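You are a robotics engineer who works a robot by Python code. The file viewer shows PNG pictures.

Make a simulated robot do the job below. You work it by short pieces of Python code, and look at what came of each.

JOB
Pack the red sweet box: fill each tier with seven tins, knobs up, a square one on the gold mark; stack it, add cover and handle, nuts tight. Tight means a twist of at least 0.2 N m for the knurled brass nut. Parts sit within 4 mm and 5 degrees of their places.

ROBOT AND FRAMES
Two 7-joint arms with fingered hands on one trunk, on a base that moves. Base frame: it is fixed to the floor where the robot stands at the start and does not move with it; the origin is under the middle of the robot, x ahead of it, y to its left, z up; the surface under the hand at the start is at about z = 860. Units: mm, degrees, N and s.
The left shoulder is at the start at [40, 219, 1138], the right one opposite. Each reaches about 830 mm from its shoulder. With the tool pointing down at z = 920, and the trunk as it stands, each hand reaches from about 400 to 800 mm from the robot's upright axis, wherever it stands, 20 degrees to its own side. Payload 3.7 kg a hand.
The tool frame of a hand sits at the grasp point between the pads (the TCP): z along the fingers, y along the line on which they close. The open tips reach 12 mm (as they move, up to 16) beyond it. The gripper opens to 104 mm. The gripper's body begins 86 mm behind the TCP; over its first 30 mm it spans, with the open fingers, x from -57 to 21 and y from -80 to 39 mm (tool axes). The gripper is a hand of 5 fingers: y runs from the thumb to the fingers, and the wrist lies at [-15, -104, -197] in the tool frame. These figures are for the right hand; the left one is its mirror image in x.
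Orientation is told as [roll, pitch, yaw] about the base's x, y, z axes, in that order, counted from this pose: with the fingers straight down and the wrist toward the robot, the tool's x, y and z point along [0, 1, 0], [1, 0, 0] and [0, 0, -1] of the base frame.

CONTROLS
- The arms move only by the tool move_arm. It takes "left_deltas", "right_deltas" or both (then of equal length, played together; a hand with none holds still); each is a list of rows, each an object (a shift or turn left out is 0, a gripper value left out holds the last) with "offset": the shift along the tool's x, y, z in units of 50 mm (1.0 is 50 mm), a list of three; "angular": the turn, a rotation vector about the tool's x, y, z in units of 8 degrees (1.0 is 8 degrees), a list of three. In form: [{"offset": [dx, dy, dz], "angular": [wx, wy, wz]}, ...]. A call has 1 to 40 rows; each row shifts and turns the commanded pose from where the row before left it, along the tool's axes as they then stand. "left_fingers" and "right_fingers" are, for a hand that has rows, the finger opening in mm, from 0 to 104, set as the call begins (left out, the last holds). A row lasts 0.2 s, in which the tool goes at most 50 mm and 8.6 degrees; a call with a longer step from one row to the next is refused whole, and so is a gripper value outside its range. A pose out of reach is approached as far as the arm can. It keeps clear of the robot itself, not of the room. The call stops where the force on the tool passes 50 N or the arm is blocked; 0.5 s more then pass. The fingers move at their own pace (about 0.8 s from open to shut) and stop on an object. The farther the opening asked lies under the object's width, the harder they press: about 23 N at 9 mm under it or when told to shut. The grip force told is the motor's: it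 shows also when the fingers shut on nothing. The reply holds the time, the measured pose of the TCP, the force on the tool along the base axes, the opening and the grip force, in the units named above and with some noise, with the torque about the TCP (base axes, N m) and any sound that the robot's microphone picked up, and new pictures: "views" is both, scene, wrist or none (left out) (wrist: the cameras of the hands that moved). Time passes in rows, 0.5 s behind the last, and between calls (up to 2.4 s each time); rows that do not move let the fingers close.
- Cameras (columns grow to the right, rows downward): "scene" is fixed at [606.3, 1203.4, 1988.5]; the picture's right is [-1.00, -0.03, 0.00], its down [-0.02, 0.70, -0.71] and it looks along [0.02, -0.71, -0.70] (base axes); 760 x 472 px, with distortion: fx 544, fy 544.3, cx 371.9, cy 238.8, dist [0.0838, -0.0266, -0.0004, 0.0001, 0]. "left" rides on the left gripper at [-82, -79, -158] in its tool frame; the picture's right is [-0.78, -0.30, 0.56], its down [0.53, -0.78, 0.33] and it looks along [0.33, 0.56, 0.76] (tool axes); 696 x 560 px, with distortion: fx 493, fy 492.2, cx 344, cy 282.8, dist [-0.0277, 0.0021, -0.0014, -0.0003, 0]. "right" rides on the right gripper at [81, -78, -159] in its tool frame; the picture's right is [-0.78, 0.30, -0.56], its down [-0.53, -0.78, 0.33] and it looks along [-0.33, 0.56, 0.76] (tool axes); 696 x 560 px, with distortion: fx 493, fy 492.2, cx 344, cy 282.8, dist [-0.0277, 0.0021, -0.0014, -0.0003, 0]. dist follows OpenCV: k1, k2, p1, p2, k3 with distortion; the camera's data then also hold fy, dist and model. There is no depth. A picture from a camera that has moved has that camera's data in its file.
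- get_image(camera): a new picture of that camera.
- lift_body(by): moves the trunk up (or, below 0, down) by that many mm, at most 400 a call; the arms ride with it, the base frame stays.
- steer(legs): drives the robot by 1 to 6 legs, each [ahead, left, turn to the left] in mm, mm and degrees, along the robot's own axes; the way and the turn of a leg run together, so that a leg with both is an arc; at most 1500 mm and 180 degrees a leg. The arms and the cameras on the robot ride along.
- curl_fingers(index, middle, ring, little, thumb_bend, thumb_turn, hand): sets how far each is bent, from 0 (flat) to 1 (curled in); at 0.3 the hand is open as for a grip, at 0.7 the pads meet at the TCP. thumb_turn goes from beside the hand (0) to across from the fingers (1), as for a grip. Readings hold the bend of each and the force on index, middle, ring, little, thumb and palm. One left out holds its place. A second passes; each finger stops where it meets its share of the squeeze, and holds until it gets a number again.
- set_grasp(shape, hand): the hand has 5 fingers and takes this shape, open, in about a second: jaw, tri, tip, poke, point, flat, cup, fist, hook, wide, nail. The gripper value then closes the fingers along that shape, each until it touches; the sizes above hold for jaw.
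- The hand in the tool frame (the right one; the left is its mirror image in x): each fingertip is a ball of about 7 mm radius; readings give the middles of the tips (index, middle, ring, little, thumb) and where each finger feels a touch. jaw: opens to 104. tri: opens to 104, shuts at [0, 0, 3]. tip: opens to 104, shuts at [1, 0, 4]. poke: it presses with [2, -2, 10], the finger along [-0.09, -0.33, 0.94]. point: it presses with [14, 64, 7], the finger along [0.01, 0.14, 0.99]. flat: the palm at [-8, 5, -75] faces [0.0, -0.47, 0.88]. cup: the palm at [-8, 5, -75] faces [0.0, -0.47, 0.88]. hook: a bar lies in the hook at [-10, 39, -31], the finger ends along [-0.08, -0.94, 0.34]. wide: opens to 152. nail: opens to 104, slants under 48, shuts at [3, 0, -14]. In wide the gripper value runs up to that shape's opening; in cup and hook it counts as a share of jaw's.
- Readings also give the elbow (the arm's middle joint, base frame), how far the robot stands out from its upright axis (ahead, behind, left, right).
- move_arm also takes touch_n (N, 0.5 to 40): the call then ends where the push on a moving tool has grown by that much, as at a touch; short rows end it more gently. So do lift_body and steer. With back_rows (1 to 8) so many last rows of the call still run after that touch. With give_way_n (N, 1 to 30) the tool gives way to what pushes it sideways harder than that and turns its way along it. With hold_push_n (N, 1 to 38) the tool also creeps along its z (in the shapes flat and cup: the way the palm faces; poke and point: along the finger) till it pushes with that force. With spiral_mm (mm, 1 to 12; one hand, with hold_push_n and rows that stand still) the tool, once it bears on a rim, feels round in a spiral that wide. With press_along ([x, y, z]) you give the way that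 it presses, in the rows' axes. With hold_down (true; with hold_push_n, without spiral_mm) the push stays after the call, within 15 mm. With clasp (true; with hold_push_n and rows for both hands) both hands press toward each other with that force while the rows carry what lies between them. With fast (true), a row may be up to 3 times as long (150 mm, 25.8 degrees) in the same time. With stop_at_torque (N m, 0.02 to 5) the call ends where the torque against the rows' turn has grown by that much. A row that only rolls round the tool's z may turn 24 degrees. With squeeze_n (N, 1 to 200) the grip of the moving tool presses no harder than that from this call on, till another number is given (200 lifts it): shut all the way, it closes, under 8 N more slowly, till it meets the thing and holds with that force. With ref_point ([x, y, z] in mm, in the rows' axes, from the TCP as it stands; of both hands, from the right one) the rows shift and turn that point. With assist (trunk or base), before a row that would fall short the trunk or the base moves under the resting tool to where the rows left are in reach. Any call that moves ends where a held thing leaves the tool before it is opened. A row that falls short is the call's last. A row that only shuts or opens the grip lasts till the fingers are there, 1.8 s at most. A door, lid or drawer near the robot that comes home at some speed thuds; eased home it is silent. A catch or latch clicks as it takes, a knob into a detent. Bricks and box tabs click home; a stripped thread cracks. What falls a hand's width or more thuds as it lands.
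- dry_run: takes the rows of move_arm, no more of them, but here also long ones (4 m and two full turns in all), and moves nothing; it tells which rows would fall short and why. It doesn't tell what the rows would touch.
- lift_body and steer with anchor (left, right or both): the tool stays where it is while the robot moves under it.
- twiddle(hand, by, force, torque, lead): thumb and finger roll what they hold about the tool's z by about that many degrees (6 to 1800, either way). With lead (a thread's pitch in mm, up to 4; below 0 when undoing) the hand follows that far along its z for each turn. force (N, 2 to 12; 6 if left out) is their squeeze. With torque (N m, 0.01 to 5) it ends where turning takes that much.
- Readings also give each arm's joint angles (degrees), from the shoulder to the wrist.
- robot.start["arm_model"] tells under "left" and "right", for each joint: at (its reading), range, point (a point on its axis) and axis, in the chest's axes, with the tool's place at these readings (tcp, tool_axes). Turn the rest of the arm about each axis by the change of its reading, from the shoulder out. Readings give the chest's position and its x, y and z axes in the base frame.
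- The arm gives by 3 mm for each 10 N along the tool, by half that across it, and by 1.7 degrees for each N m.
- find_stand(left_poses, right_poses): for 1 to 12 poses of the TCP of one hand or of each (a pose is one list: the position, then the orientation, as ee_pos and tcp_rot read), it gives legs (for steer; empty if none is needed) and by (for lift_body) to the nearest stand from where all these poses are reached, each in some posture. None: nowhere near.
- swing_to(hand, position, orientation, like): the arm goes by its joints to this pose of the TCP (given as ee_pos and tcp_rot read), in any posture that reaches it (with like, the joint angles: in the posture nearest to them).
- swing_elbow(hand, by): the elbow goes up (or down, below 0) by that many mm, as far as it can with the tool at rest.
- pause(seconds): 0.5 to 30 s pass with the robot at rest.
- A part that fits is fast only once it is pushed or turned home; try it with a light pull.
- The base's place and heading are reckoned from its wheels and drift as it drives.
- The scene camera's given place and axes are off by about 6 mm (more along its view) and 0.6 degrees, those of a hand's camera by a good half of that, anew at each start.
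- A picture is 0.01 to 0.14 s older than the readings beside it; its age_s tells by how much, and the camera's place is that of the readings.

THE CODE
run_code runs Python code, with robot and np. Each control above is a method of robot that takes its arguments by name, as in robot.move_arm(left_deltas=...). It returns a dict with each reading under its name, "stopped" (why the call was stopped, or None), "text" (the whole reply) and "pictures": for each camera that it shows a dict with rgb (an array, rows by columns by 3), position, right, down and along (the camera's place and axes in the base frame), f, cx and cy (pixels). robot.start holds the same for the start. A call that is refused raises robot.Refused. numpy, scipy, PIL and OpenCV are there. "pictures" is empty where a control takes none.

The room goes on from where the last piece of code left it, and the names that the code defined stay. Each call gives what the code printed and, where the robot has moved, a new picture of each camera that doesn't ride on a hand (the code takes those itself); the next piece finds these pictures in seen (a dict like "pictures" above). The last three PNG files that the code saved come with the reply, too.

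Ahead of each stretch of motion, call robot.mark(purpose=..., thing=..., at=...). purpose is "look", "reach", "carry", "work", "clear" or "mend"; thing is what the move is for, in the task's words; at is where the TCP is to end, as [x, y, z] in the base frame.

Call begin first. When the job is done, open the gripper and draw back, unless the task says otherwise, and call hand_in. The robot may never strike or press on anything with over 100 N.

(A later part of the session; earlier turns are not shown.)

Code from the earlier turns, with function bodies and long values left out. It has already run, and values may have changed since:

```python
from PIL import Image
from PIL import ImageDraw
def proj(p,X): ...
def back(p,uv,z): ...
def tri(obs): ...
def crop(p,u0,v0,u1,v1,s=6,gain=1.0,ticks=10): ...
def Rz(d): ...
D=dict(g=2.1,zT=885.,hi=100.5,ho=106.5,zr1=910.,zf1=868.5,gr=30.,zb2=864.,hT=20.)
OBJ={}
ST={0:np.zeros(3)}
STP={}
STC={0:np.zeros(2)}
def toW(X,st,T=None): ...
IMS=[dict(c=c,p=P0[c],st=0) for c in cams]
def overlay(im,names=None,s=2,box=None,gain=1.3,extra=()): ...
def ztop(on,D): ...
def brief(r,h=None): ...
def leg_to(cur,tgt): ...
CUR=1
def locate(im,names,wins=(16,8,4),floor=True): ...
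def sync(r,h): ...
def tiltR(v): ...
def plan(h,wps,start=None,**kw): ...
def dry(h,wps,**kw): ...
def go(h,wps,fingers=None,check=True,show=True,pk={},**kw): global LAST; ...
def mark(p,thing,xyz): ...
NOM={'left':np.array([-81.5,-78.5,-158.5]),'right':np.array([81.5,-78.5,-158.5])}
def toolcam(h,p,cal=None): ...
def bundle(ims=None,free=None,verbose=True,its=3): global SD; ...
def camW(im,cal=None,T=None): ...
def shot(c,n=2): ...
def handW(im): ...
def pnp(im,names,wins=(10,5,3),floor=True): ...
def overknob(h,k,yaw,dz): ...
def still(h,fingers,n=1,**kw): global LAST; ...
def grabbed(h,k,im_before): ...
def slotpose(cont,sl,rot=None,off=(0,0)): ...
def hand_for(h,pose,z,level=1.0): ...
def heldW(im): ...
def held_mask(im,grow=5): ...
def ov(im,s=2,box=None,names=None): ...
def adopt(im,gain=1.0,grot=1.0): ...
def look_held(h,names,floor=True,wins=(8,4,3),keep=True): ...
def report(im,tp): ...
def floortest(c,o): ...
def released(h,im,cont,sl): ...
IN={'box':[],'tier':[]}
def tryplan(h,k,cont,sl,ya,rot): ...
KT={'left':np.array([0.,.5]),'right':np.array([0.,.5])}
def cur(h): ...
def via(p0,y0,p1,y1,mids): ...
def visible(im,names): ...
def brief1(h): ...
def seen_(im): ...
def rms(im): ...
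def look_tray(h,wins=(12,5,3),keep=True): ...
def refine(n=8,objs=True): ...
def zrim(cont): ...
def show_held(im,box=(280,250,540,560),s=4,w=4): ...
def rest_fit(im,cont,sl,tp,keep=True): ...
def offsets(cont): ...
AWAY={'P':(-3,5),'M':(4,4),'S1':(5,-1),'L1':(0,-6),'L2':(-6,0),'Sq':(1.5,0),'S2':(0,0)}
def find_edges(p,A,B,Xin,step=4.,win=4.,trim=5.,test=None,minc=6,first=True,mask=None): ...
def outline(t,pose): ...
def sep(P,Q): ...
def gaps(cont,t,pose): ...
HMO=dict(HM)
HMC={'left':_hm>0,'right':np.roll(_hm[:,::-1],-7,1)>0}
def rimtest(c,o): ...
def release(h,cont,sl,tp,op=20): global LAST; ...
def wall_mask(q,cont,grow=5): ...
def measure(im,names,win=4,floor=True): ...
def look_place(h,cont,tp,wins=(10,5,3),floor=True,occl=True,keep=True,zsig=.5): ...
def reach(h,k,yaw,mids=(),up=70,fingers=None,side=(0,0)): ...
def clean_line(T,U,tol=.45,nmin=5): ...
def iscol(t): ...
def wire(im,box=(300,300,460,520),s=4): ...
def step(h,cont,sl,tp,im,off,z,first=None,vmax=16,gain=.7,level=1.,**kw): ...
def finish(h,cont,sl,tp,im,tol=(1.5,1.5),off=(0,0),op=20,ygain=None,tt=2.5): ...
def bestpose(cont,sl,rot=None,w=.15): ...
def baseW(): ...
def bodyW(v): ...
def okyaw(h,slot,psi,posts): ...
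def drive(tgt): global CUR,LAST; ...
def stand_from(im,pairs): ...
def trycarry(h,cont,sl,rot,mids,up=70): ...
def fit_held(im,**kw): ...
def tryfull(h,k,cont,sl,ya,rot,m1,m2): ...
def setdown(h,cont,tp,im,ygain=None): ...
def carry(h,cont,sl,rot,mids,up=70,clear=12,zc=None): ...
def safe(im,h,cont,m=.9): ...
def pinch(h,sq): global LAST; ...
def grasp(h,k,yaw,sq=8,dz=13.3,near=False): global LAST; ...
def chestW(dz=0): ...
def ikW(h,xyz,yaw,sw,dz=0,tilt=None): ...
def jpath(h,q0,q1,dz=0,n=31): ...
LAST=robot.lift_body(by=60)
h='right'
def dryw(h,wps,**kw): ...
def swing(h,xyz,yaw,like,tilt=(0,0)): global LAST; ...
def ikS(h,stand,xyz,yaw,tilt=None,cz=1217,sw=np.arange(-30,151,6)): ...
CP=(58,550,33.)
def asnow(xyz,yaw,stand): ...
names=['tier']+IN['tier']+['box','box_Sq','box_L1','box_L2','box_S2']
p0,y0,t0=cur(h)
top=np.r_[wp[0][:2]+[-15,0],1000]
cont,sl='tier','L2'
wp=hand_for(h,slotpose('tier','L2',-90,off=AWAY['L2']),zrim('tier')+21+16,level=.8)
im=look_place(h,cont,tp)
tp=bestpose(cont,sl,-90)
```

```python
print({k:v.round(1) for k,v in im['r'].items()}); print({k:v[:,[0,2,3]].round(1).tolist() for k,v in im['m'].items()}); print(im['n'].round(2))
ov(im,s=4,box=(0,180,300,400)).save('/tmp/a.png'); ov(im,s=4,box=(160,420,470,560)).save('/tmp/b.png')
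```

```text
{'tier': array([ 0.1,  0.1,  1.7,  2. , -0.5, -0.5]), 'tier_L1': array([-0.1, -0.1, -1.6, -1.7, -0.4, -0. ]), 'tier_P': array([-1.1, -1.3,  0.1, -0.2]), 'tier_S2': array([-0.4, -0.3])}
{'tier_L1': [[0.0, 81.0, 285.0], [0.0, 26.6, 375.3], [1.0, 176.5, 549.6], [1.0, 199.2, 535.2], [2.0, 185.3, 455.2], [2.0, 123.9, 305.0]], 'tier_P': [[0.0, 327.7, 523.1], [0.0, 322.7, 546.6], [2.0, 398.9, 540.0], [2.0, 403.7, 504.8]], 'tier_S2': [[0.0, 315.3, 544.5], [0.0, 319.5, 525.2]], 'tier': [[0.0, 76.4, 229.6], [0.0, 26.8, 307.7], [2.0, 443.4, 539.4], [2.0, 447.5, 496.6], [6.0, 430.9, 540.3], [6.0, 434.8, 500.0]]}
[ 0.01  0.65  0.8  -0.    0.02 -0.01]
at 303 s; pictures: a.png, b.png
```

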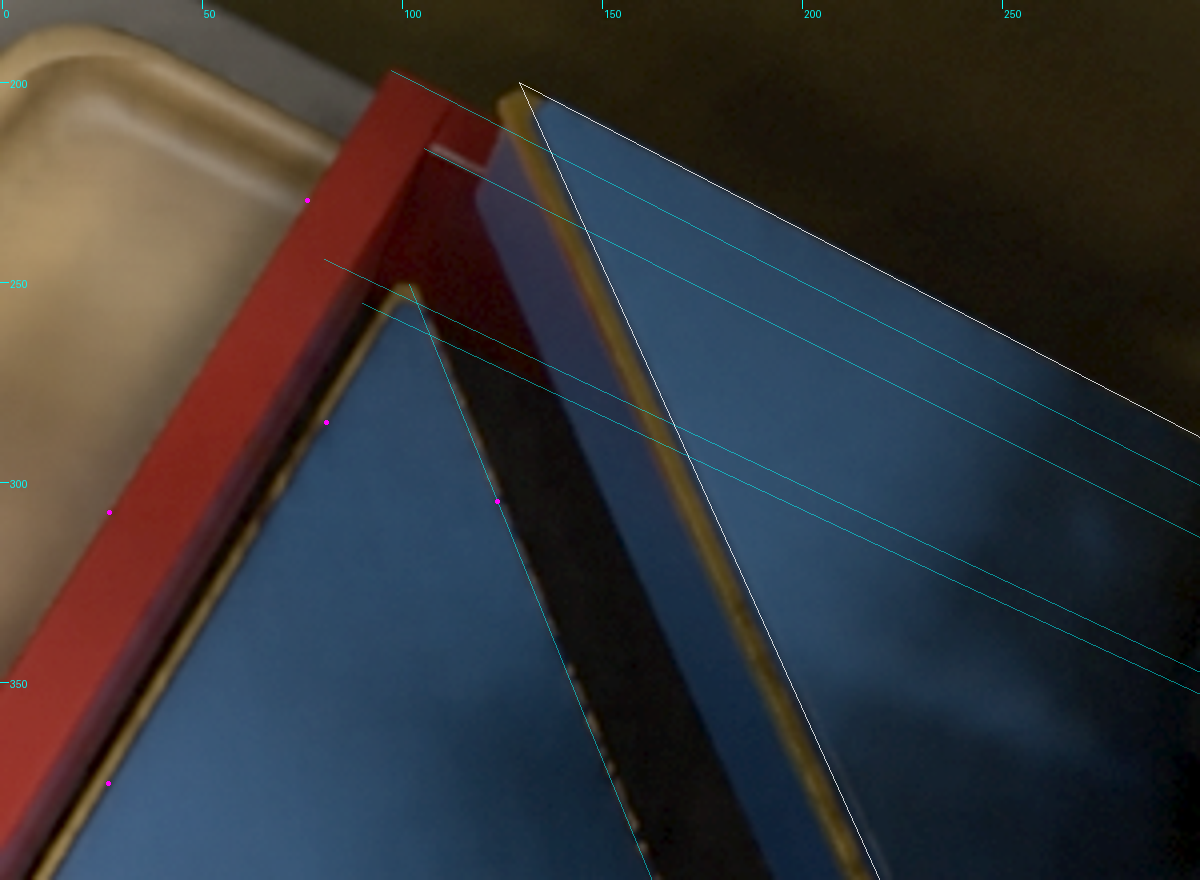

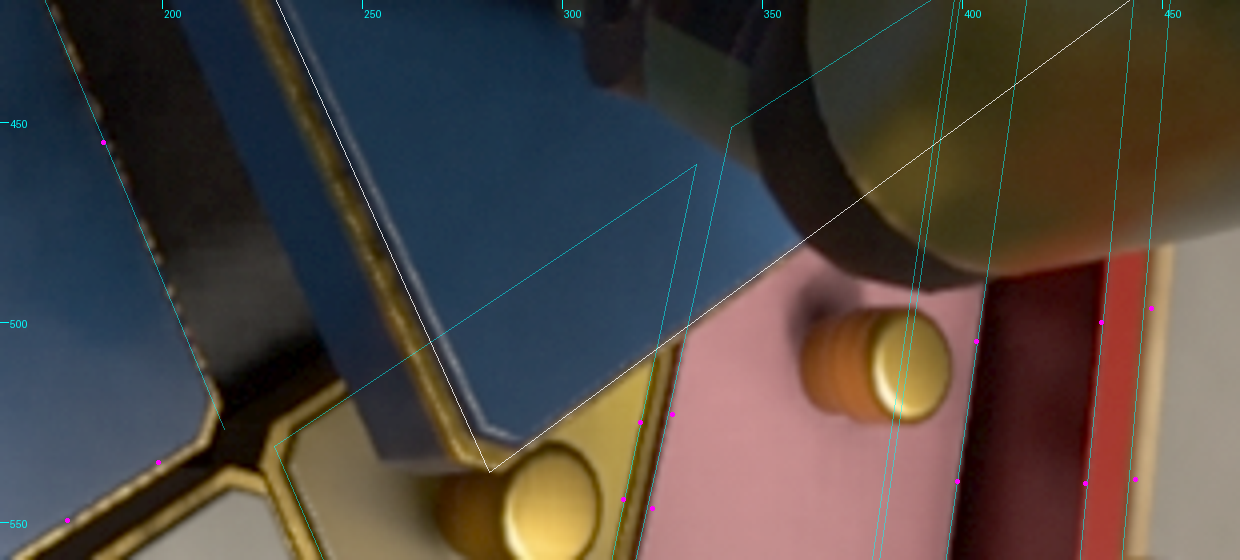

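```python
zt=ztop(cont,D); zr=zrim(cont)
im=step(h,cont,sl,tp,im,(-1.2,0),zt+27,first=((-5,.5),zr+27,zr+15),gain=.7,vmax=10)
ov(im,s=2,box=(0,140,560,560)).save('/tmp/a.png')
```

```text
adopt [-0.1 -0.8 -0.7] [-0.    0.18  0.2 ] vs reading [-0.5  0.3 -0.3] n [0.  0.6 0.8]
 t 304.7  F [0.2, -0.1, -1.1] op 4.8 ff [5.8, 7.4, 0.0, 0.0, 8.2, 0.0] q [60, 47, -51, 63, 33, -67, 56] el [499, 312, 1111] []
  held shift [-0.2  0.   0.2  0.7 -0.1 -0.6] sd [0.4 0.3 0.2] pts [48, 75, 22] eo [-0.2 -0.1 -0.1] rms 0.11 knob [-0.7  0.2  3. ] tilt [2.4 3.4]
  tin off [-3.98  0.81] yaw -1.04 z 920.0 tilt [-0.4  0.2] seen {'tier_L1': 2, 'tier_P': 2, 'tier_S2': 1, 'tier': 4} res 0.52
  gaps {'wall': 4.1, 'L1': 0.4, 'P': -0.0, 'Sq': 4.4, 'S2': 1.5}
at 305 s; pictures: scene, a.png
```

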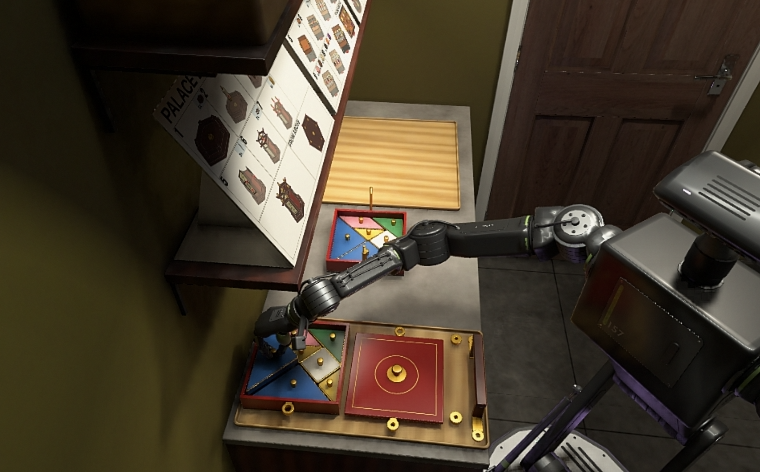

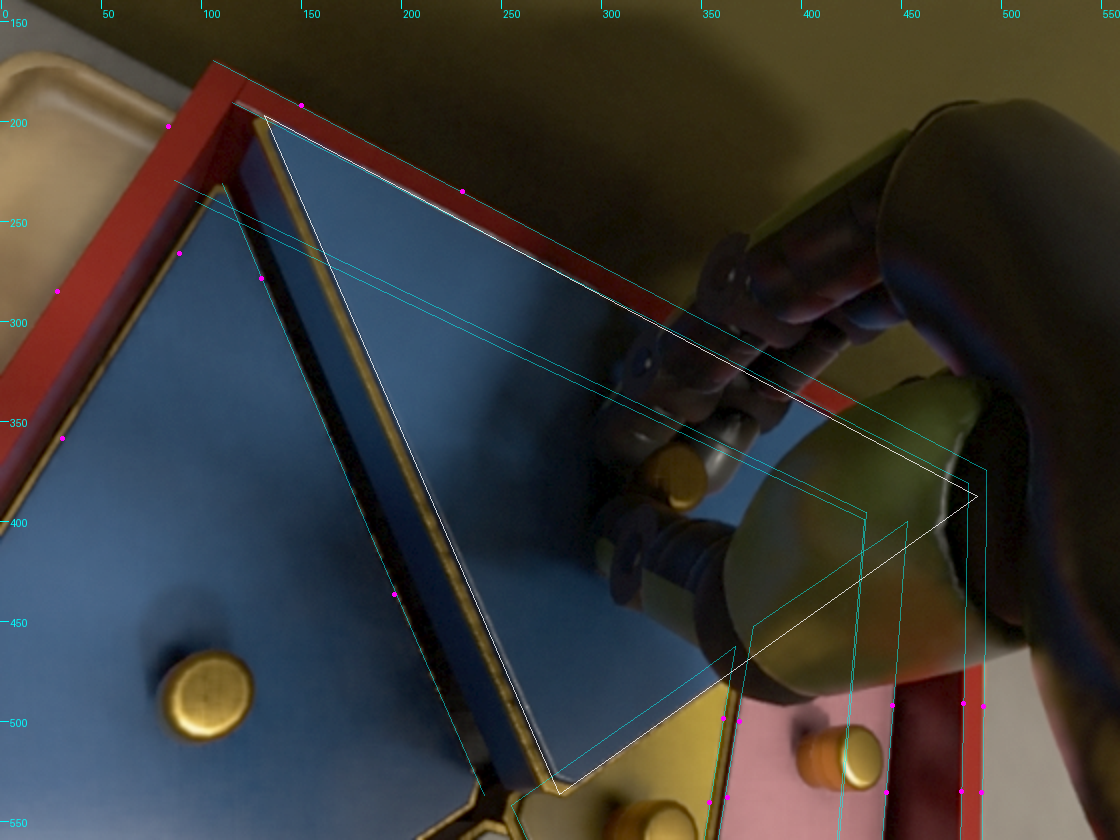

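```python
im=step(h,cont,sl,tp,im,(0,0),zt+23,first=((0,0),zt+26),gain=.85,vmax=3,touch_n=3)
if safe(im,h,cont,1.0):
    im=step(h,cont,sl,tp,im,(0,0),zt+6,gain=.8,vmax=6,touch_n=3)
ov(im,s=2,box=(0,140,560,560)).save('/tmp/a.png')
```

```text
adopt [-2.7  0.7  1.2] [-0.12  0.36 -0.33] vs reading [0.4 0.3 0.5] n [ 0.4 -0.3  0.5]
 t 305.8  F [0.5, -0.2, -1.4] op 4.8 ff [4.4, 6.9, 0.0, 0.1, 7.7, 0.0] q [60, 46, -51, 61, 34, -65, 54] el [499, 316, 1111] []
  held shift [-0.2 -0.1  0.2  0.  -0.1 -0.2] sd [0.4 0.3 0.2] pts [49, 74, 22] eo [-0.2 -0.1 -0.1] rms 0.09 knob [-0.5  0.2  2.9] tilt [2.5 3.4]
  tin off [ 0.65 -0.46] yaw -0.22 z 914.2 tilt [-0.3  0.2] seen {'tier_L1': 2, 'tier_P': 2, 'tier_S2': 1, 'tier': 4} res 0.49
  gaps {'wall': 0.8, 'L1': 3.6, 'P': 2.9, 'Sq': 9.0, 'S2': 4.1}
at 306 s; pictures: scene, a.png
```

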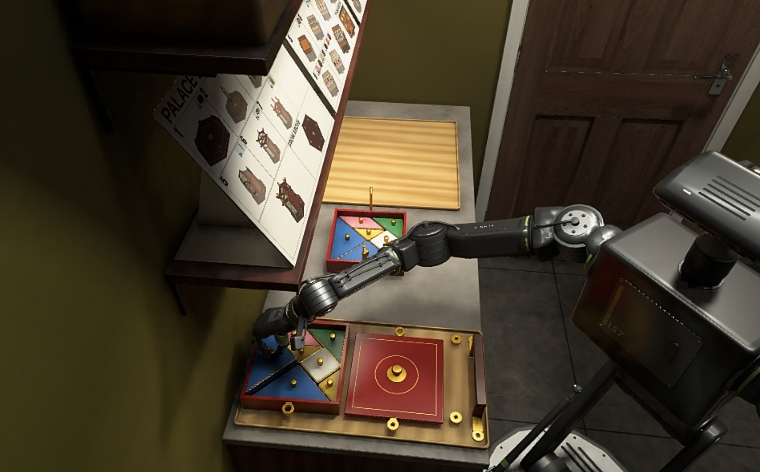

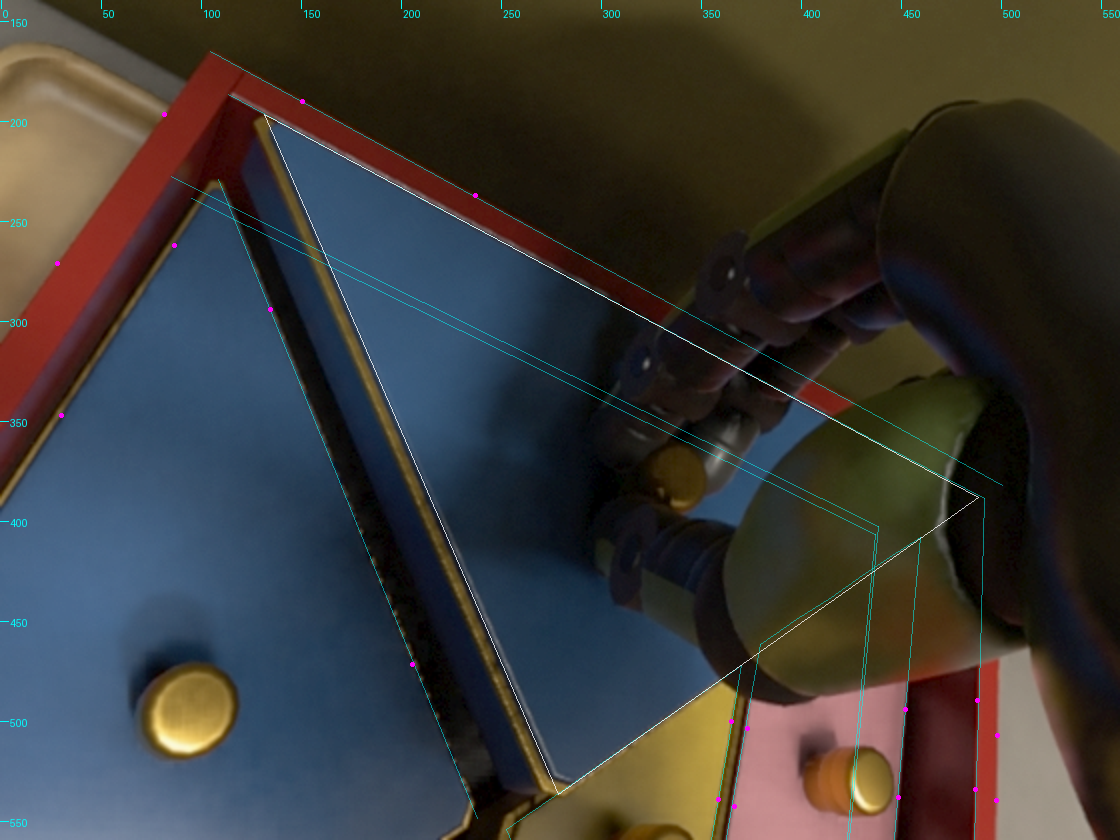

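```python
im=step(h,cont,sl,tp,im,(0,0),zt+6,gain=.7,vmax=6,touch_n=3)
if safe(im,h,cont,.3) and not LAST['stopped']:
    im,ok=finish(h,cont,sl,tp,im,tol=(2,1.5),op=19); print(ok)
ov(im,s=2,box=(0,100,560,560)).save('/tmp/a.png')
```

```text
adopt [ 0.6 -0.6 -0.3] [-0.06 -0.26  0.04] vs reading [-0.1 -0.6 -0.4] n [-1.  -0.8 -0.5]
 t 307.4  F [0.0, 0.0, -1.0] op 4.8 ff [4.4, 7.0, 0.1, 0.0, 7.5, 0.1] q [58, 46, -52, 59, 34, -62, 55] el [496, 316, 1105] []
  held shift [-0.  -0.2 -0.2  0.8  1.1  0.2] sd [0.4 0.3 0.2] pts [48, 70, 22] eo [0.2 0.1 0.1] rms 0.09 knob [-0.7  0.1  3.4] tilt [1.3 2.7]
  tin off [0.36 0.58] yaw 0.38 z 896.7 tilt [-1.  -0.8] seen {'tier_L1': 1, 'tier_P': 2, 'tier_S2': 2, 'tier': 3} res 0.42
  gaps {'wall': 0.8, 'L1': 1.7, 'P': 3.7, 'Sq': 8.7, 'S2': 4.2}
  adopt [ 0.3  0.5 -0.3] [-0.25 -0.12  0.23] vs reading [0.1 0.4 0.4] n [-0.3 -1.   0.6]
 t 308.8 STOP stopped in row 3 (right hand): the force on the tool changed by as much as was asked; the  F [0.4, -0.2, -0.2] op 4.8 ff [4.4, 7.0, 0.0, 0.1, 7.6, 0.1] q [59, 44, -52, 57, 34, -62, 54] el [496, 324, 1107] []
  held shift [ 0.1  0.1 -0.2 -0.1 -0.4  0.1] sd [0.4 0.3 0.2] pts [45, 62, 22] eo [0.2 0.1 0.1] rms 0.08 knob [-0.7  0.1  3.4] tilt [1.8 2.7]
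  tin off [0.86 0.16] yaw 0.21 z 891.1 tilt [-0.   0.1] seen {'tier_L1': 1, 'tier_P': 2, 'tier_S2': 2, 'tier': 3} res 0.46
  adopt [-0.4  1.1  1.4] [ 0.07 -0.04  0.06] vs reading [-0.4  1.1  1.4] n [-0.1 -0.6  1.1]
  gaps {'wall': 0.6, 'L1': 2.6, 'P': 3.7, 'Sq': 9.2, 'S2': 4.4}
 t 310.1  F [0.6, 0.3, 0.5] op 23.0 ff [0.0, 0.0, 0.1, 0.0, 0.7, 0.0] q [59, 44, -52, 57, 34, -62, 54] el [496, 324, 1107] []
  held shift [-0.3  0.1 -0.4  0.   0.   0. ] sd [0.5 0.4 0.3] pts [49, 56, 17] eo [0. 0. 0.] rms 0.08 knob [-0.4  0.2  3.8] tilt [1.7 2.7]
  tin off [1.01 0.03] yaw 0.24 z 890.7 tilt [-0.1  0. ] seen {'tier_L1': 1, 'tier_P': 2, 'tier_S2': 2, 'tier': 3} res 0.5
  adopt [ 0.  -0.4  0.1] [ 0.06 -0.07 -0.01] vs reading [-0.3  1.1  1.3] n [-0.1 -0.6  1.2]
  rests tier_L2 [0.83 0.29] 0.28 edges 3 [-0.4 -0.3 -0.3 -0.1 -0.4 -0.3]
True
at 310 s; pictures: scene, a.png
```

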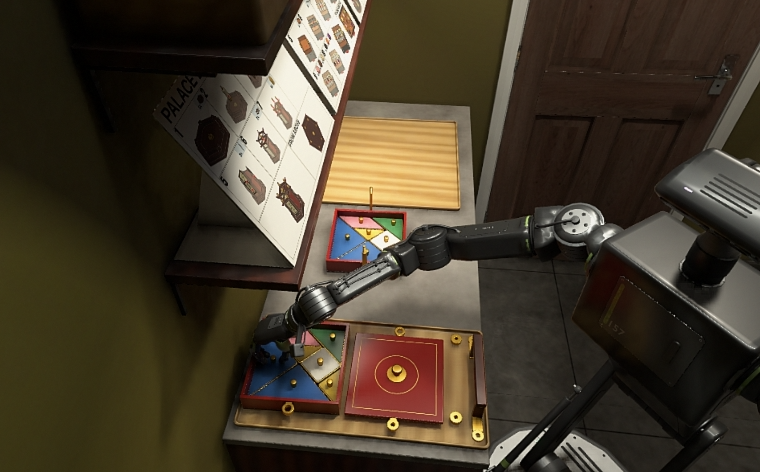

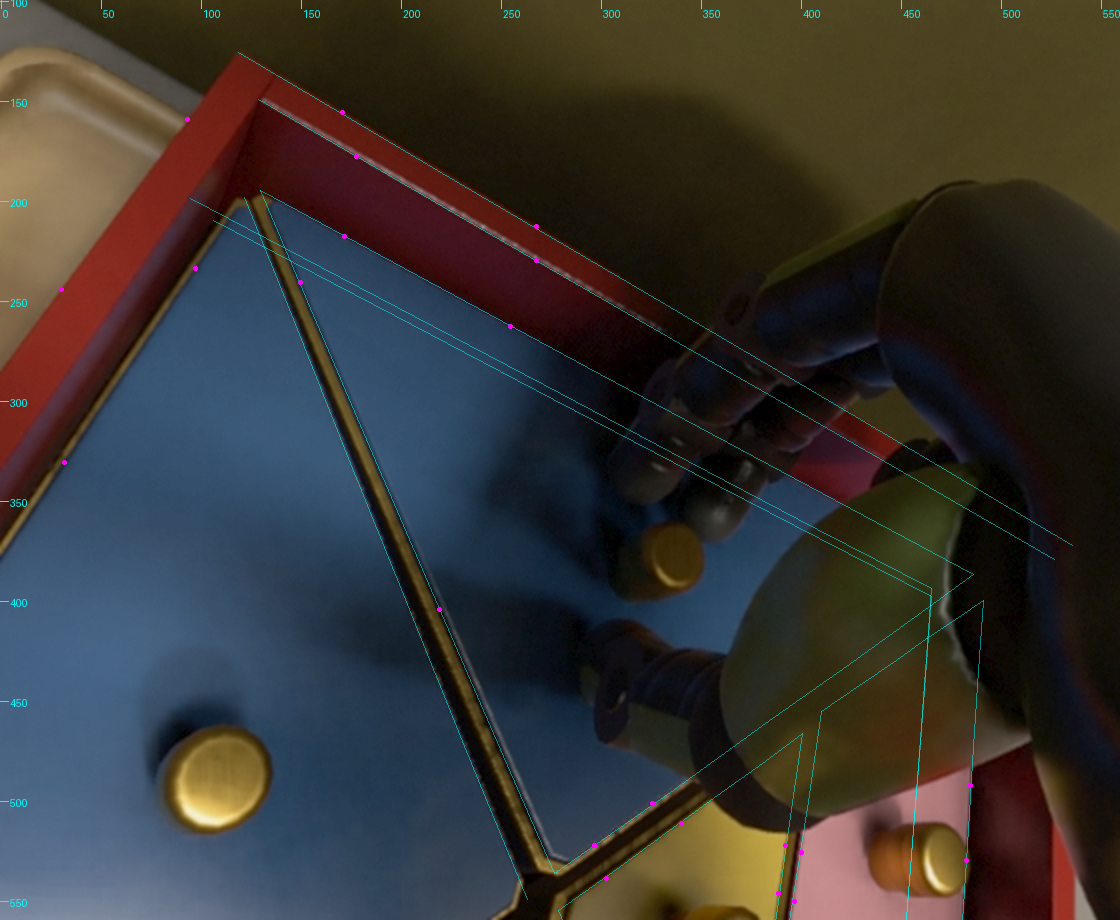

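```python
def boxpt(c,x,y,z):
    b=OBJ[c]['pose']; return np.r_[b[:2]+Rz(b[2])[:2,:2]@[x,y],z]
cands=[]
for i,m in enumerate(IMS):
    if m['c']=='scene': continue
    q=camW(m)
    for sgn in(-1,1):
        X=boxpt('tier',0,sgn*121.5,908); uv=proj(q,X)
        if 15<uv[0]<680 and 15<uv[1]<545 and not HMO[m['c']][int(uv[1]),int(uv[0])] and not ('mask' in m and m['mask'][int(uv[1]),int(uv[0])]):
            v=q['position']-X; cands.append((sgn,int(np.linalg.norm(v)),i,m['c'],uv.round().astype(int).tolist(),int(np.degrees(np.arcsin(v[2]/np.linalg.norm(v)))),int(np.degrees(np.arctan2(v[1],v[0])))))
for c in sorted(cands): print(c)
```

```text
(-1, 165, 36, 'left', [607, 331], 74, -171)
(-1, 171, 35, 'left', [622, 348], 76, -171)
(-1, 173, 17, 'left', [481, 349], 65, -171)
(-1, 181, 16, 'left', [499, 348], 66, 179)
(-1, 192, 27, 'left', [650, 153], 56, 165)
(-1, 195, 26, 'left', [655, 163], 56, 166)
(-1, 207, 34, 'left', [620, 376], 78, -160)
(-1, 214, 25, 'left', [662, 185], 58, 165)
(-1, 221, 15, 'left', [533, 378], 73, -162)
(-1, 238, 24, 'left', [657, 209], 63, 164)
(-1, 463, 72, 'right', [629, 215], 18, -133)
(-1, 467, 71, 'right', [610, 224], 20, -134)
(-1, 470, 70, 'right', [597, 227], 21, -133)
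(1, 233, 31, 'left', [408, 144], 45, -100)
(1, 234, 32, 'left', [402, 144], 42, -99)
(1, 251, 30, 'left', [425, 173], 45, -99)
(1, 267, 29, 'left', [441, 200], 51, -97)
(1, 659, 72, 'right', [611, 62], 13, -119)
(1, 661, 71, 'right', [599, 71], 14, -119)
(1, 664, 70, 'right', [590, 75], 15, -119)
(1, 669, 69, 'right', [579, 97], 18, -119)
(1, 683, 73, 'right', [555, 97], 19, -119)
(1, 696, 74, 'right', [448, 33], 24, -132)
at 310 s; pictures: none, as the robot has not moved
```

```python
def tile(ims,cols):
    w=max(i.width for i in ims); hh=max(i.height for i in ims); T=Image.new('RGB',(w*cols,hh*((len(ims)+cols-1)//cols)))
    for n,i in enumerate(ims): T.paste(i,(n%cols*w,n//cols*hh))
    return T
def circ(X,r,n=40): a=np.linspace(0,2*np.pi,n); return np.asarray(X,float)+np.c_[r*np.cos(a),r*np.sin(a),0*a]
def cropw(q,X,half=60,s=4,gain=1.6,curves=(),ticks=20):
    u,v=proj(q,X).round().astype(int); u0=int(np.clip(u-half,0,q['rgb'].shape[1]-2*half)); v0=int(np.clip(v-half,0,q['rgb'].shape[0]-2*half))
    I=crop(q,u0,v0,u0+2*half,v0+2*half,s,gain,ticks=ticks); d=ImageDraw.Draw(I,'RGBA')
    for V in curves: d.line([tuple((x-[u0,v0]+.5)*s) for x in proj(q,V)],fill=(0,255,255,150))
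    return I
T=[]
for sgn,i in[(-1,36),(-1,17),(-1,26),(1,31),(1,32),(1,29)]:
    X=boxpt('tier',0,sgn*121.5,912.6); T.append(cropw(camW(IMS[i]),X,60,4,curves=[circ(X,14)]))
tile(T,3).save('/tmp/a.png')
```

```text
at 310 s; pictures: a.png
```

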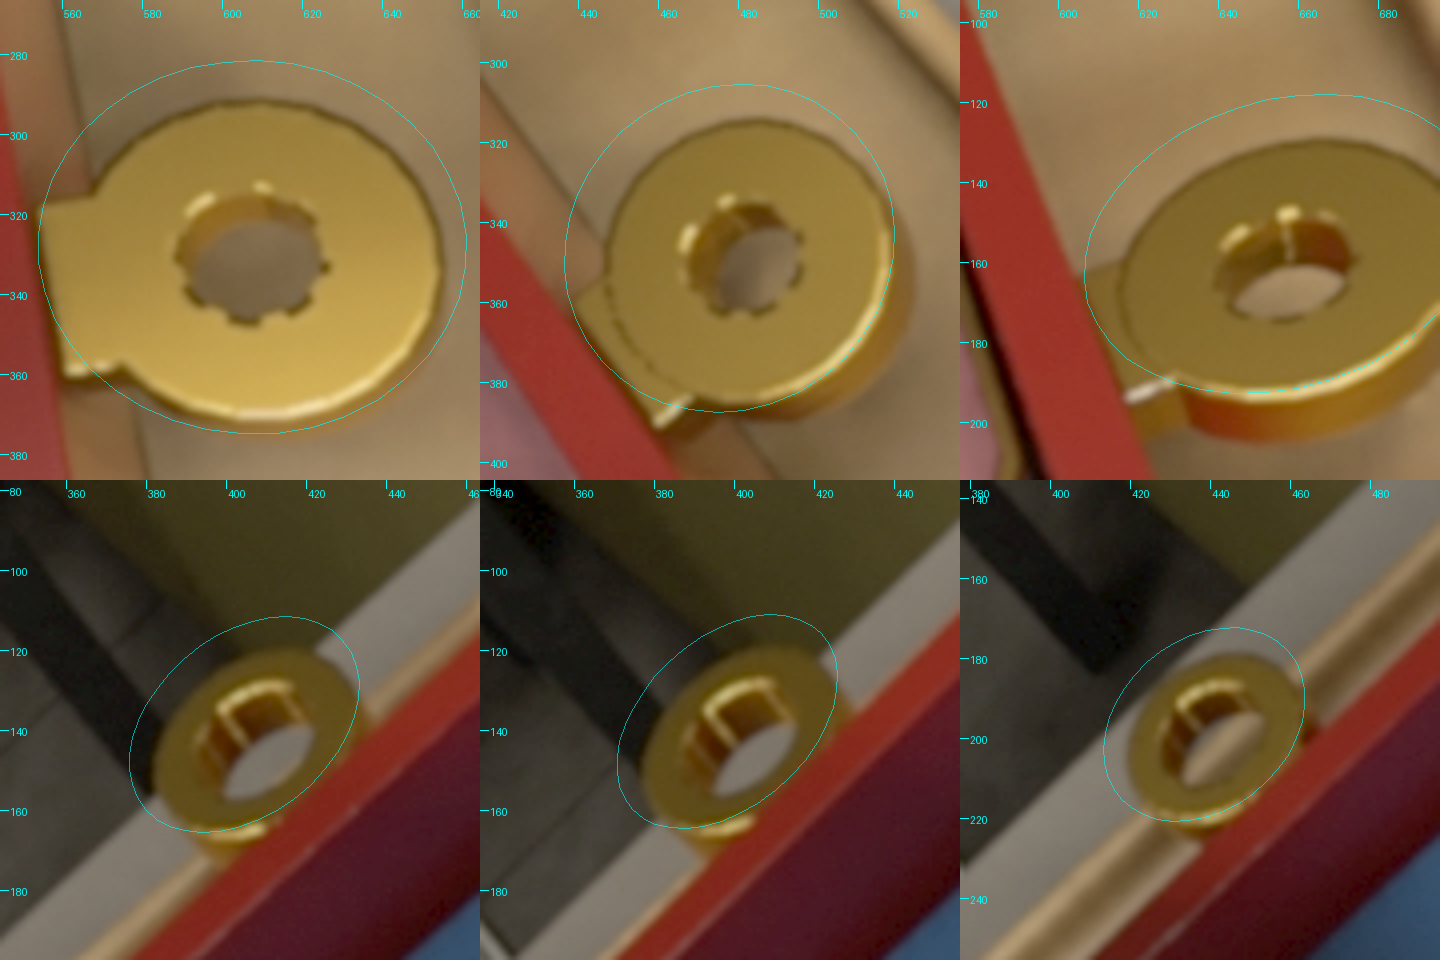

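```python
Xs,res=tri([(camW(IMS[36]),(606.5,331)),(camW(IMS[17]),(481,348.7)),(camW(IMS[26]),(658,161.5))]); 
def inbox(c,X): b=OBJ[c]['pose']; return np.r_[Rz(-b[2])[:2,:2]@(np.asarray(X)[:2]-b[:2]),X[2]]
print(inbox('tier',Xs).round(1),res,zrim('tier'))
for i,uv in[(31,(407.5,143)),(32,(401,143)),(29,(441,200))]: print(inbox('tier',back(camW(IMS[i]),uv,Xs[2])).round(1))
T=[]
for sgn,i in[(-1,36),(-1,17),(-1,26),(1,31),(1,32),(1,29)]:
    X=boxpt('tier',0,sgn*122,Xs[2]); rh=4.6 if sgn<0 else 6.6; T.append(cropw(camW(IMS[i]),X,60,4,curves=[circ(X,12.3),circ(X-[0,0,8],12.3),circ(X,rh),circ(X-[0,0,8],rh)]))
tile(T,3).save('/tmp/a.png')
```

```text
[-4.000e-01 -1.218e+02  9.091e+02] [array([1.3, 0.4]), array([0.1, 0. ]), array([-1.4, -0.1])] 912.4461402000394
[1.000e-01 1.212e+02 9.091e+02]
[-3.000e-01  1.212e+02  9.091e+02]
[ -0.  121.1 909.1]
at 310 s; pictures: a.png
```

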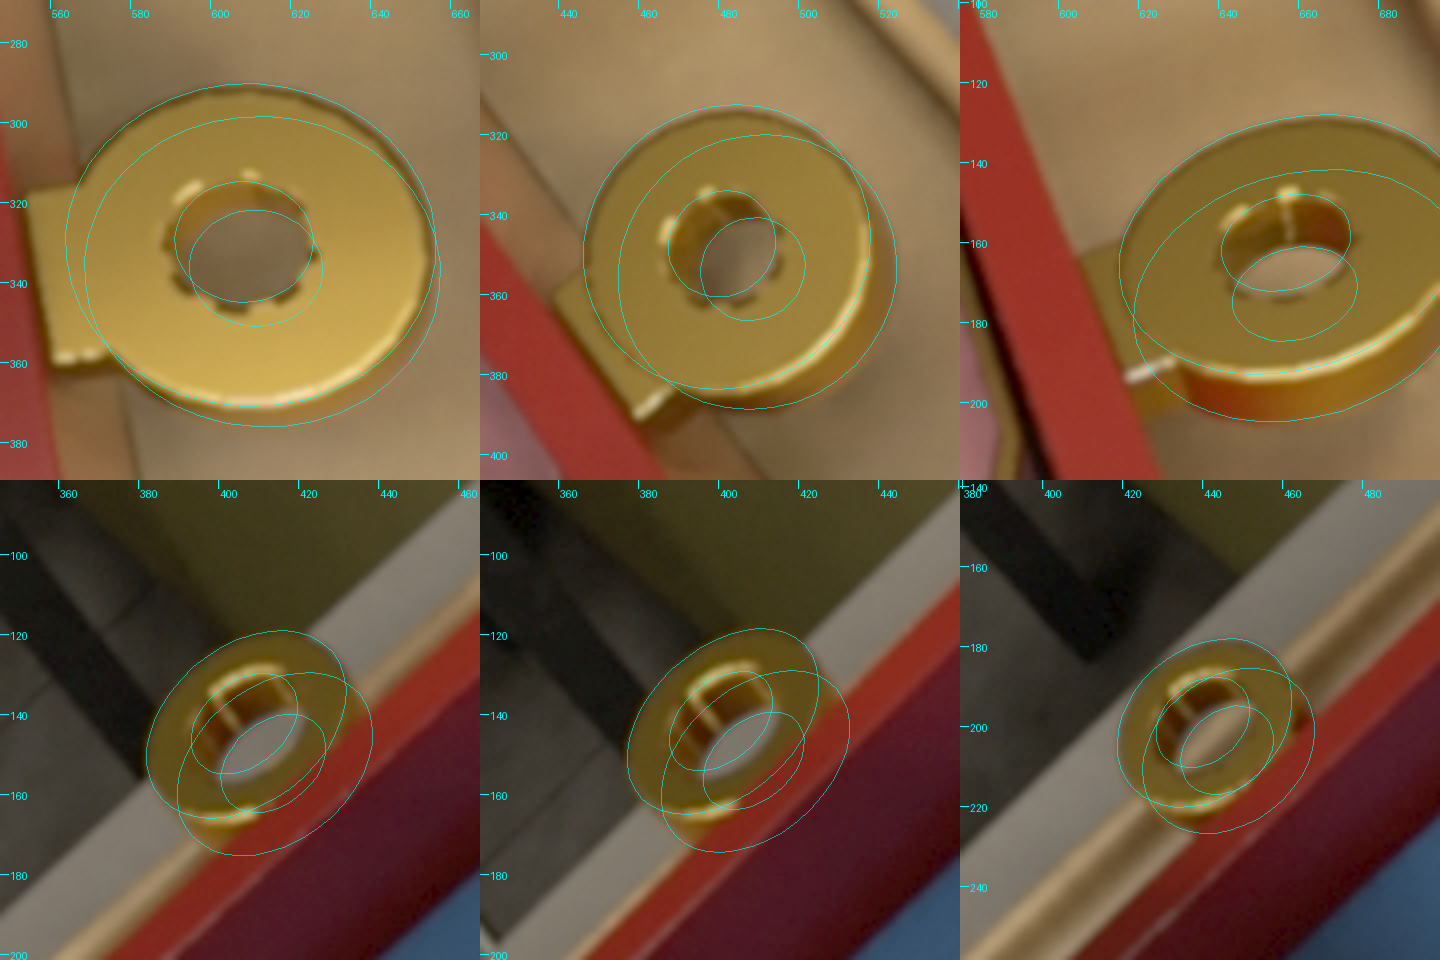

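```python
cands=[]
for i,m in enumerate(IMS):
    if m['c']=='scene': continue
    q=camW(m)
    for sgn in(-1,1):
        X=boxpt('box',0,sgn*121.5,980); uv=proj(q,X)
        if 15<uv[0]<680 and 15<uv[1]<545 and not HMO[m['c']][int(uv[1]),int(uv[0])] and not ('mask' in m and m['mask'][int(uv[1]),int(uv[0])]):
            v=q['position']-X; cands.append((sgn,int(np.linalg.norm(v)),i,m['c'],uv.round().astype(int).tolist(),int(np.degrees(np.arcsin(v[2]/np.linalg.norm(v)))),int(np.degrees(np.arctan2(v[1],v[0])))))
for c in sorted(cands): print(c)
```

```text
(-1, 117, 8, 'left', [371, 252], 48, -174)
(-1, 148, 7, 'left', [436, 302], 57, -175)
(-1, 149, 6, 'left', [450, 338], 63, -163)
(-1, 312, 37, 'right', [269, 311], 58, -177)
(-1, 424, 1, 'left', [489, 235], 58, -174)
(1, 136, 48, 'right', [321, 121], 36, -166)
(1, 144, 47, 'right', [307, 122], 34, -162)
(1, 159, 46, 'right', [265, 166], 41, -161)
(1, 169, 45, 'right', [242, 223], 54, -173)
(1, 218, 59, 'right', [304, 42], 35, -151)
(1, 219, 60, 'right', [303, 43], 35, -151)
(1, 229, 64, 'right', [299, 64], 35, -151)
(1, 233, 72, 'right', [649, 266], 19, -139)
at 310 s; pictures: none, as the robot has not moved
```

```python
def cyl(q,X,r,z0,z1):
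    X=np.array(X,float); v=q['position'][:2]-X[:2]; d=np.linalg.norm(v); u=v/d; a=np.arccos(r/d); out=[circ(np.r_[X[:2],z0],r),circ(np.r_[X[:2],z1],r)]
    for s in(-1,1):
        w=Rz(np.degrees(s*a))[:2,:2]@u*r; out.append(np.linspace(np.r_[X[:2]+w,z0],np.r_[X[:2]+w,z1],8))
    return out
T=[]
for sgn,i in[(-1,8),(-1,7),(-1,6),(1,48),(1,46),(1,64)]:
    q=camW(IMS[i]); X=boxpt('box',0,sgn*121.5,975); T.append(cropw(q,X,80,3,curves=cyl(q,X,4,968,987)+cyl(q,X,3.3 if sgn<0 else 5.5,880,968)))
tile(T,3).save('/tmp/a.png')
```

```text
at 310 s; pictures: a.png
```

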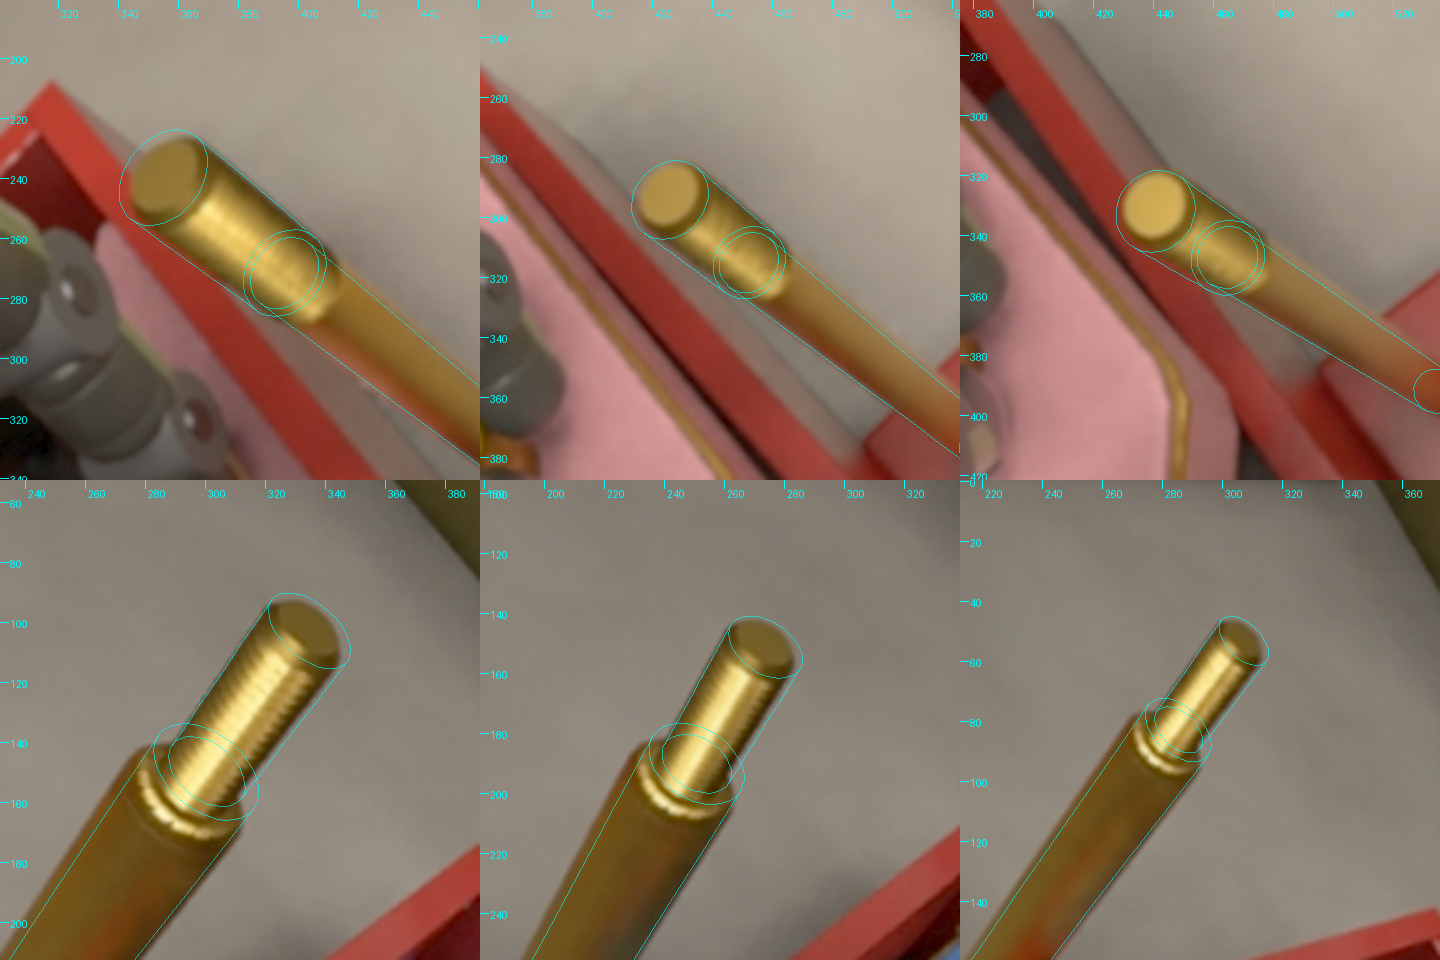

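```python
print(KT,NOM)
SD_=(70,500,-3.)
for hh,sg in(('right',-1),('left',1)):
    for yr in (0,8):
        for cz,z in((1217,1055),(1092,904),(1233,1045)):
            print(hh,yr,cz,ikS(hh,SD_,boxpt('tier',0,sg*121.5,z),-3-sg*yr,cz=cz))
```

```text
{'left': array([ 1. , -0.5]), 'right': array([-0.5,  0. ])} {'left': array([ -81.5,  -78.5, -158.5]), 'right': array([  81.5,  -78.5, -158.5])}
right 0 1217 {'m': 28, 'd': 592, 'sw': 90, 'q': [93, 6, -89, 36, 71, -62, 35], 'el': [416, 253, 1236]}
right 0 1092 {'m': 28, 'd': 591, 'sw': 90, 'q': [91, 6, -90, 37, 70, -60, 36], 'el': [416, 251, 1097]}
right 0 1233 {'m': 28, 'd': 591, 'sw': 90, 'q': [91, 6, -90, 37, 70, -60, 36], 'el': [416, 251, 1238]}
right 8 1217 {'m': 29, 'd': 593, 'sw': 90, 'q': [93, 7, -89, 36, 77, -59, 24], 'el': [415, 246, 1236]}
right 8 1092 {'m': 30, 'd': 592, 'sw': 90, 'q': [91, 7, -90, 36, 75, -57, 25], 'el': [416, 244, 1097]}
right 8 1233 {'m': 30, 'd': 592, 'sw': 90, 'q': [91, 7, -90, 36, 75, -57, 25], 'el': [416, 244, 1238]}
left 0 1217 {'m': 39, 'd': 582, 'sw': 90, 'q': [93, 16, -90, 43, 73, -61, 31], 'el': [436, 770, 1236]}
left 0 1092 {'m': 39, 'd': 581, 'sw': 90, 'q': [91, 16, -90, 43, 72, -58, 32], 'el': [436, 772, 1097]}
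left 0 1233 {'m': 39, 'd': 581, 'sw': 90, 'q': [91, 16, -90, 43, 72, -58, 32], 'el': [436, 772, 1238]}
left 8 1217 {'m': 39, 'd': 584, 'sw': 84, 'q': [91, 17, -84, 42, 74, -60, 19], 'el': [436, 774, 1226]}
left 8 1092 {'m': 40, 'd': 583, 'sw': 90, 'q': [91, 17, -90, 42, 78, -56, 21], 'el': [435, 776, 1097]}
left 8 1233 {'m': 40, 'd': 583, 'sw': 90, 'q': [91, 17, -90, 42, 78, -56, 21], 'el': [435, 776, 1238]}
at 310 s; pictures: none, as the robot has not moved
```

```python
p0,y0,t0=cur(h)
mark('clear','large blue tin in the upper tier',(765,385,1050))
go(h,[(p0+[0,0,45],y0),((820,465,1005),y0+5),((765,385,1050),5)],pk=dict(vmax=30),show=False); brief1(h)
im=shot(h); im['mask']=HMO[h]; pnp(im,['tier']+IN['tier'],floor=False); print(seen_(im),rms(im)); IMS.append(im); bundle(verbose=False); offsets('tier')
ov(im,s=2).save('/tmp/a.png')
```

```text
t 312.4  F [0.1, -0.3, -0.1] op 19.1 ff [0.0, 0.1, 0.0, 0.0, 0.0, 0.1] q [54, 76, -41, 92, 58, -74, 40] el [441, 175, 1180] []
{'tier_L1': 3, 'tier_P': 3, 'tier_M': 2, 'tier_Sq': 3, 'tier_S2': 3, 'tier_L2': 3, 'tier': 7} 0.77
  tier_L1 [ 0.2 -0.4] -0.84
  tier_P [-0.1  0.5] -1.36
  tier_M [ 0.3 -0.6] -0.39
  tier_Sq [-0.9 -1.6] -0.42
  tier_S1 [-0.7  1.4] 0.19
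  tier_S2 [-1.2 -0.1] -0.05
  tier_L2 [ 0.7 -0.8] 0.14
at 312 s; pictures: scene, a.png
```

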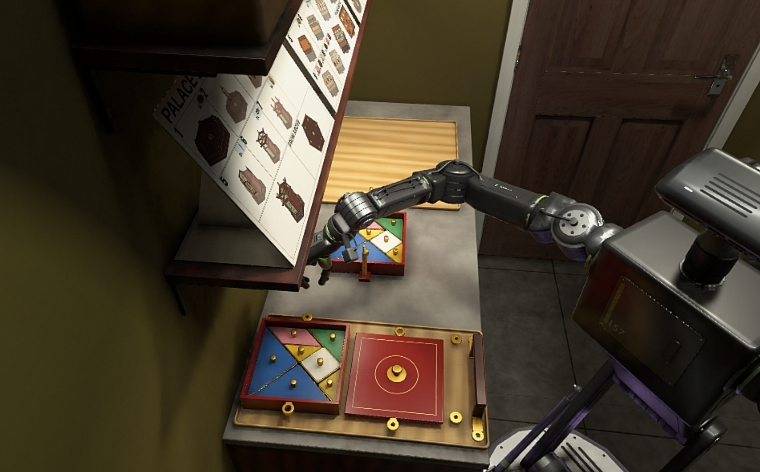

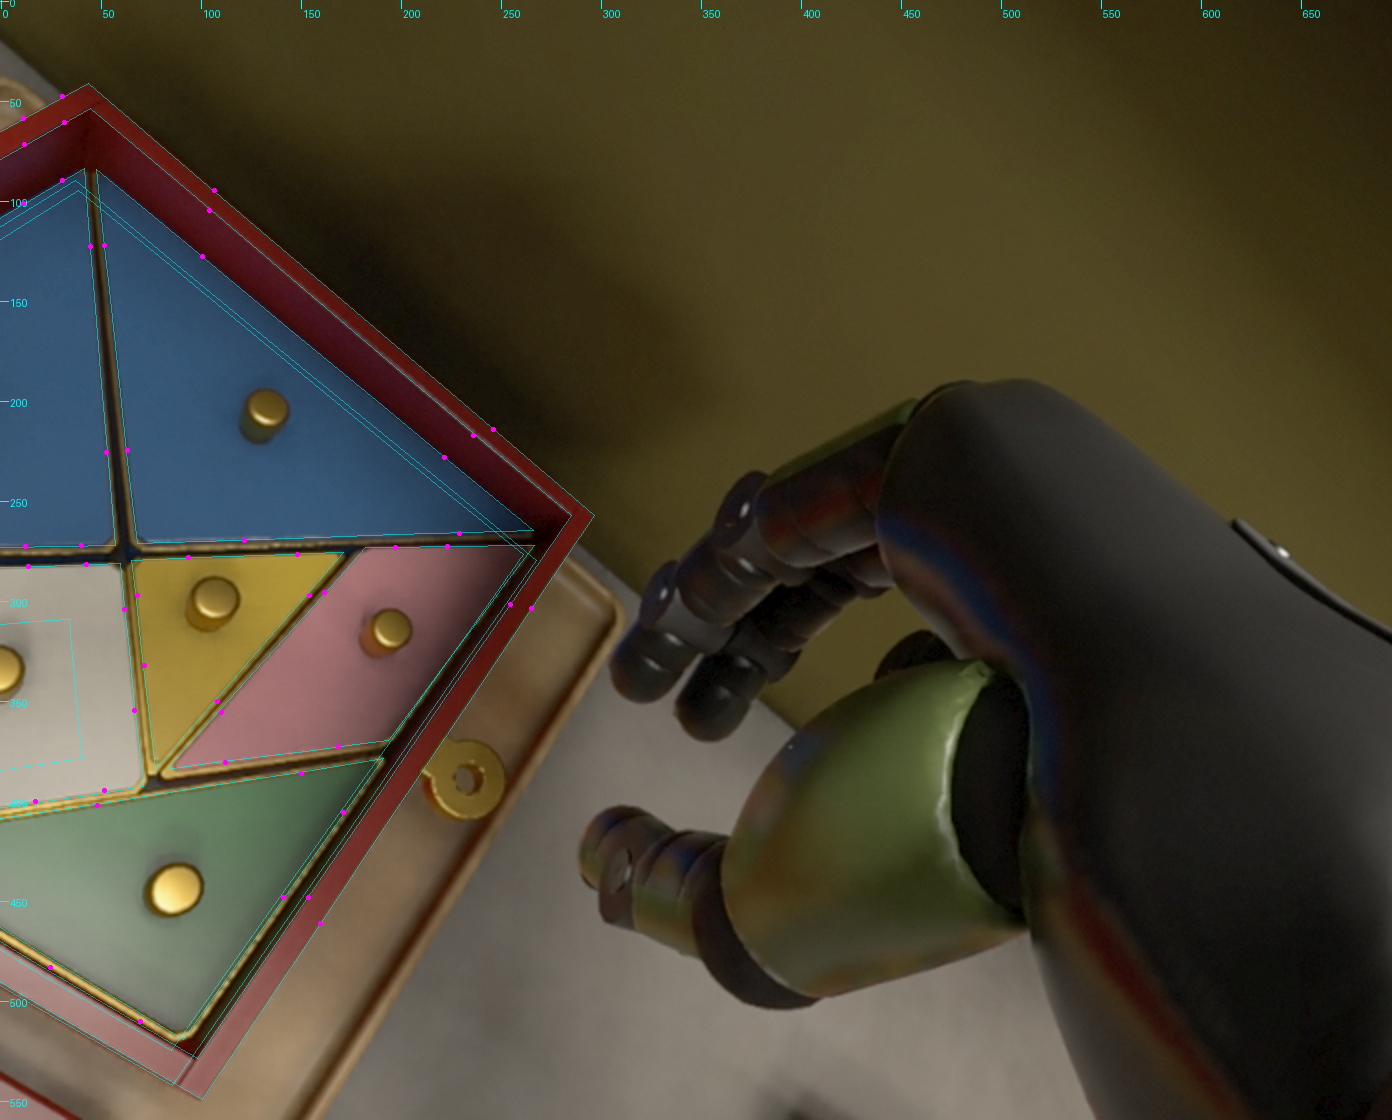

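```python
def drive(tgt,**kw):
    global LAST,CUR
    old=CUR; lg=leg_to(baseW(),tgt); LAST=robot.steer(legs=[lg],**kw); b=np.array(LAST['robot x, y, heading']); CUR=max(ST)+1
    STC[CUR]=b[:2].copy(); ST[CUR]=np.r_[toW([b[0],b[1],0],old)[:2]-b[:2],ST[old][2]]; STP[CUR]=ST[CUR].copy()
    for h in('left','right'): sync(LAST,h)
    print('leg',np.round(lg),'stopped',LAST['stopped'],'base',baseW().round(1),'chest z',LAST['chest position'][2])
mark('reach','upper tier',boxpt('tier',0,-121.5,904))
drive((70,502,-1.5),anchor='right'); brief(LAST)
im=shot('right'); im['mask']=HMO['right']; iml=shot('left'); iml['mask']=HMO['left']
tile([overlay(im,['tier']+IN['tier'],s=1),overlay(iml,['tier']+IN['tier'],s=1)],2).save('/tmp/a.png')
```

```text
leg [  4. -47. -35.] stopped None base [ 70.8 502.   -0.7] chest z 1219.0
t 317.9 stopped: None base [92.3, 495.6, -2.0] chest [93.3, 500.8, 1219.0]
  left [487.9, 835.4, 1088.4] [0.0, 0.0, 7.7] F [0.7, 0.0, 0.2] M [-0.01, 0.04, 0.0] op 18.8 grip 0.1 q [92, 90, -75, 134, 71, -80, 55] el [174, 1029, 1226]
  right [785.8, 374.5, 1048.0] [0.1, -0.2, 4.7] F [0.1, 0.6, -0.5] M [0.06, 0.02, 0.0] op 19.1 grip 0.0 q [78, 12, -56, 54, 44, -74, 27] el [427, 214, 1168]
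at 318 s; pictures: scene, a.png
```

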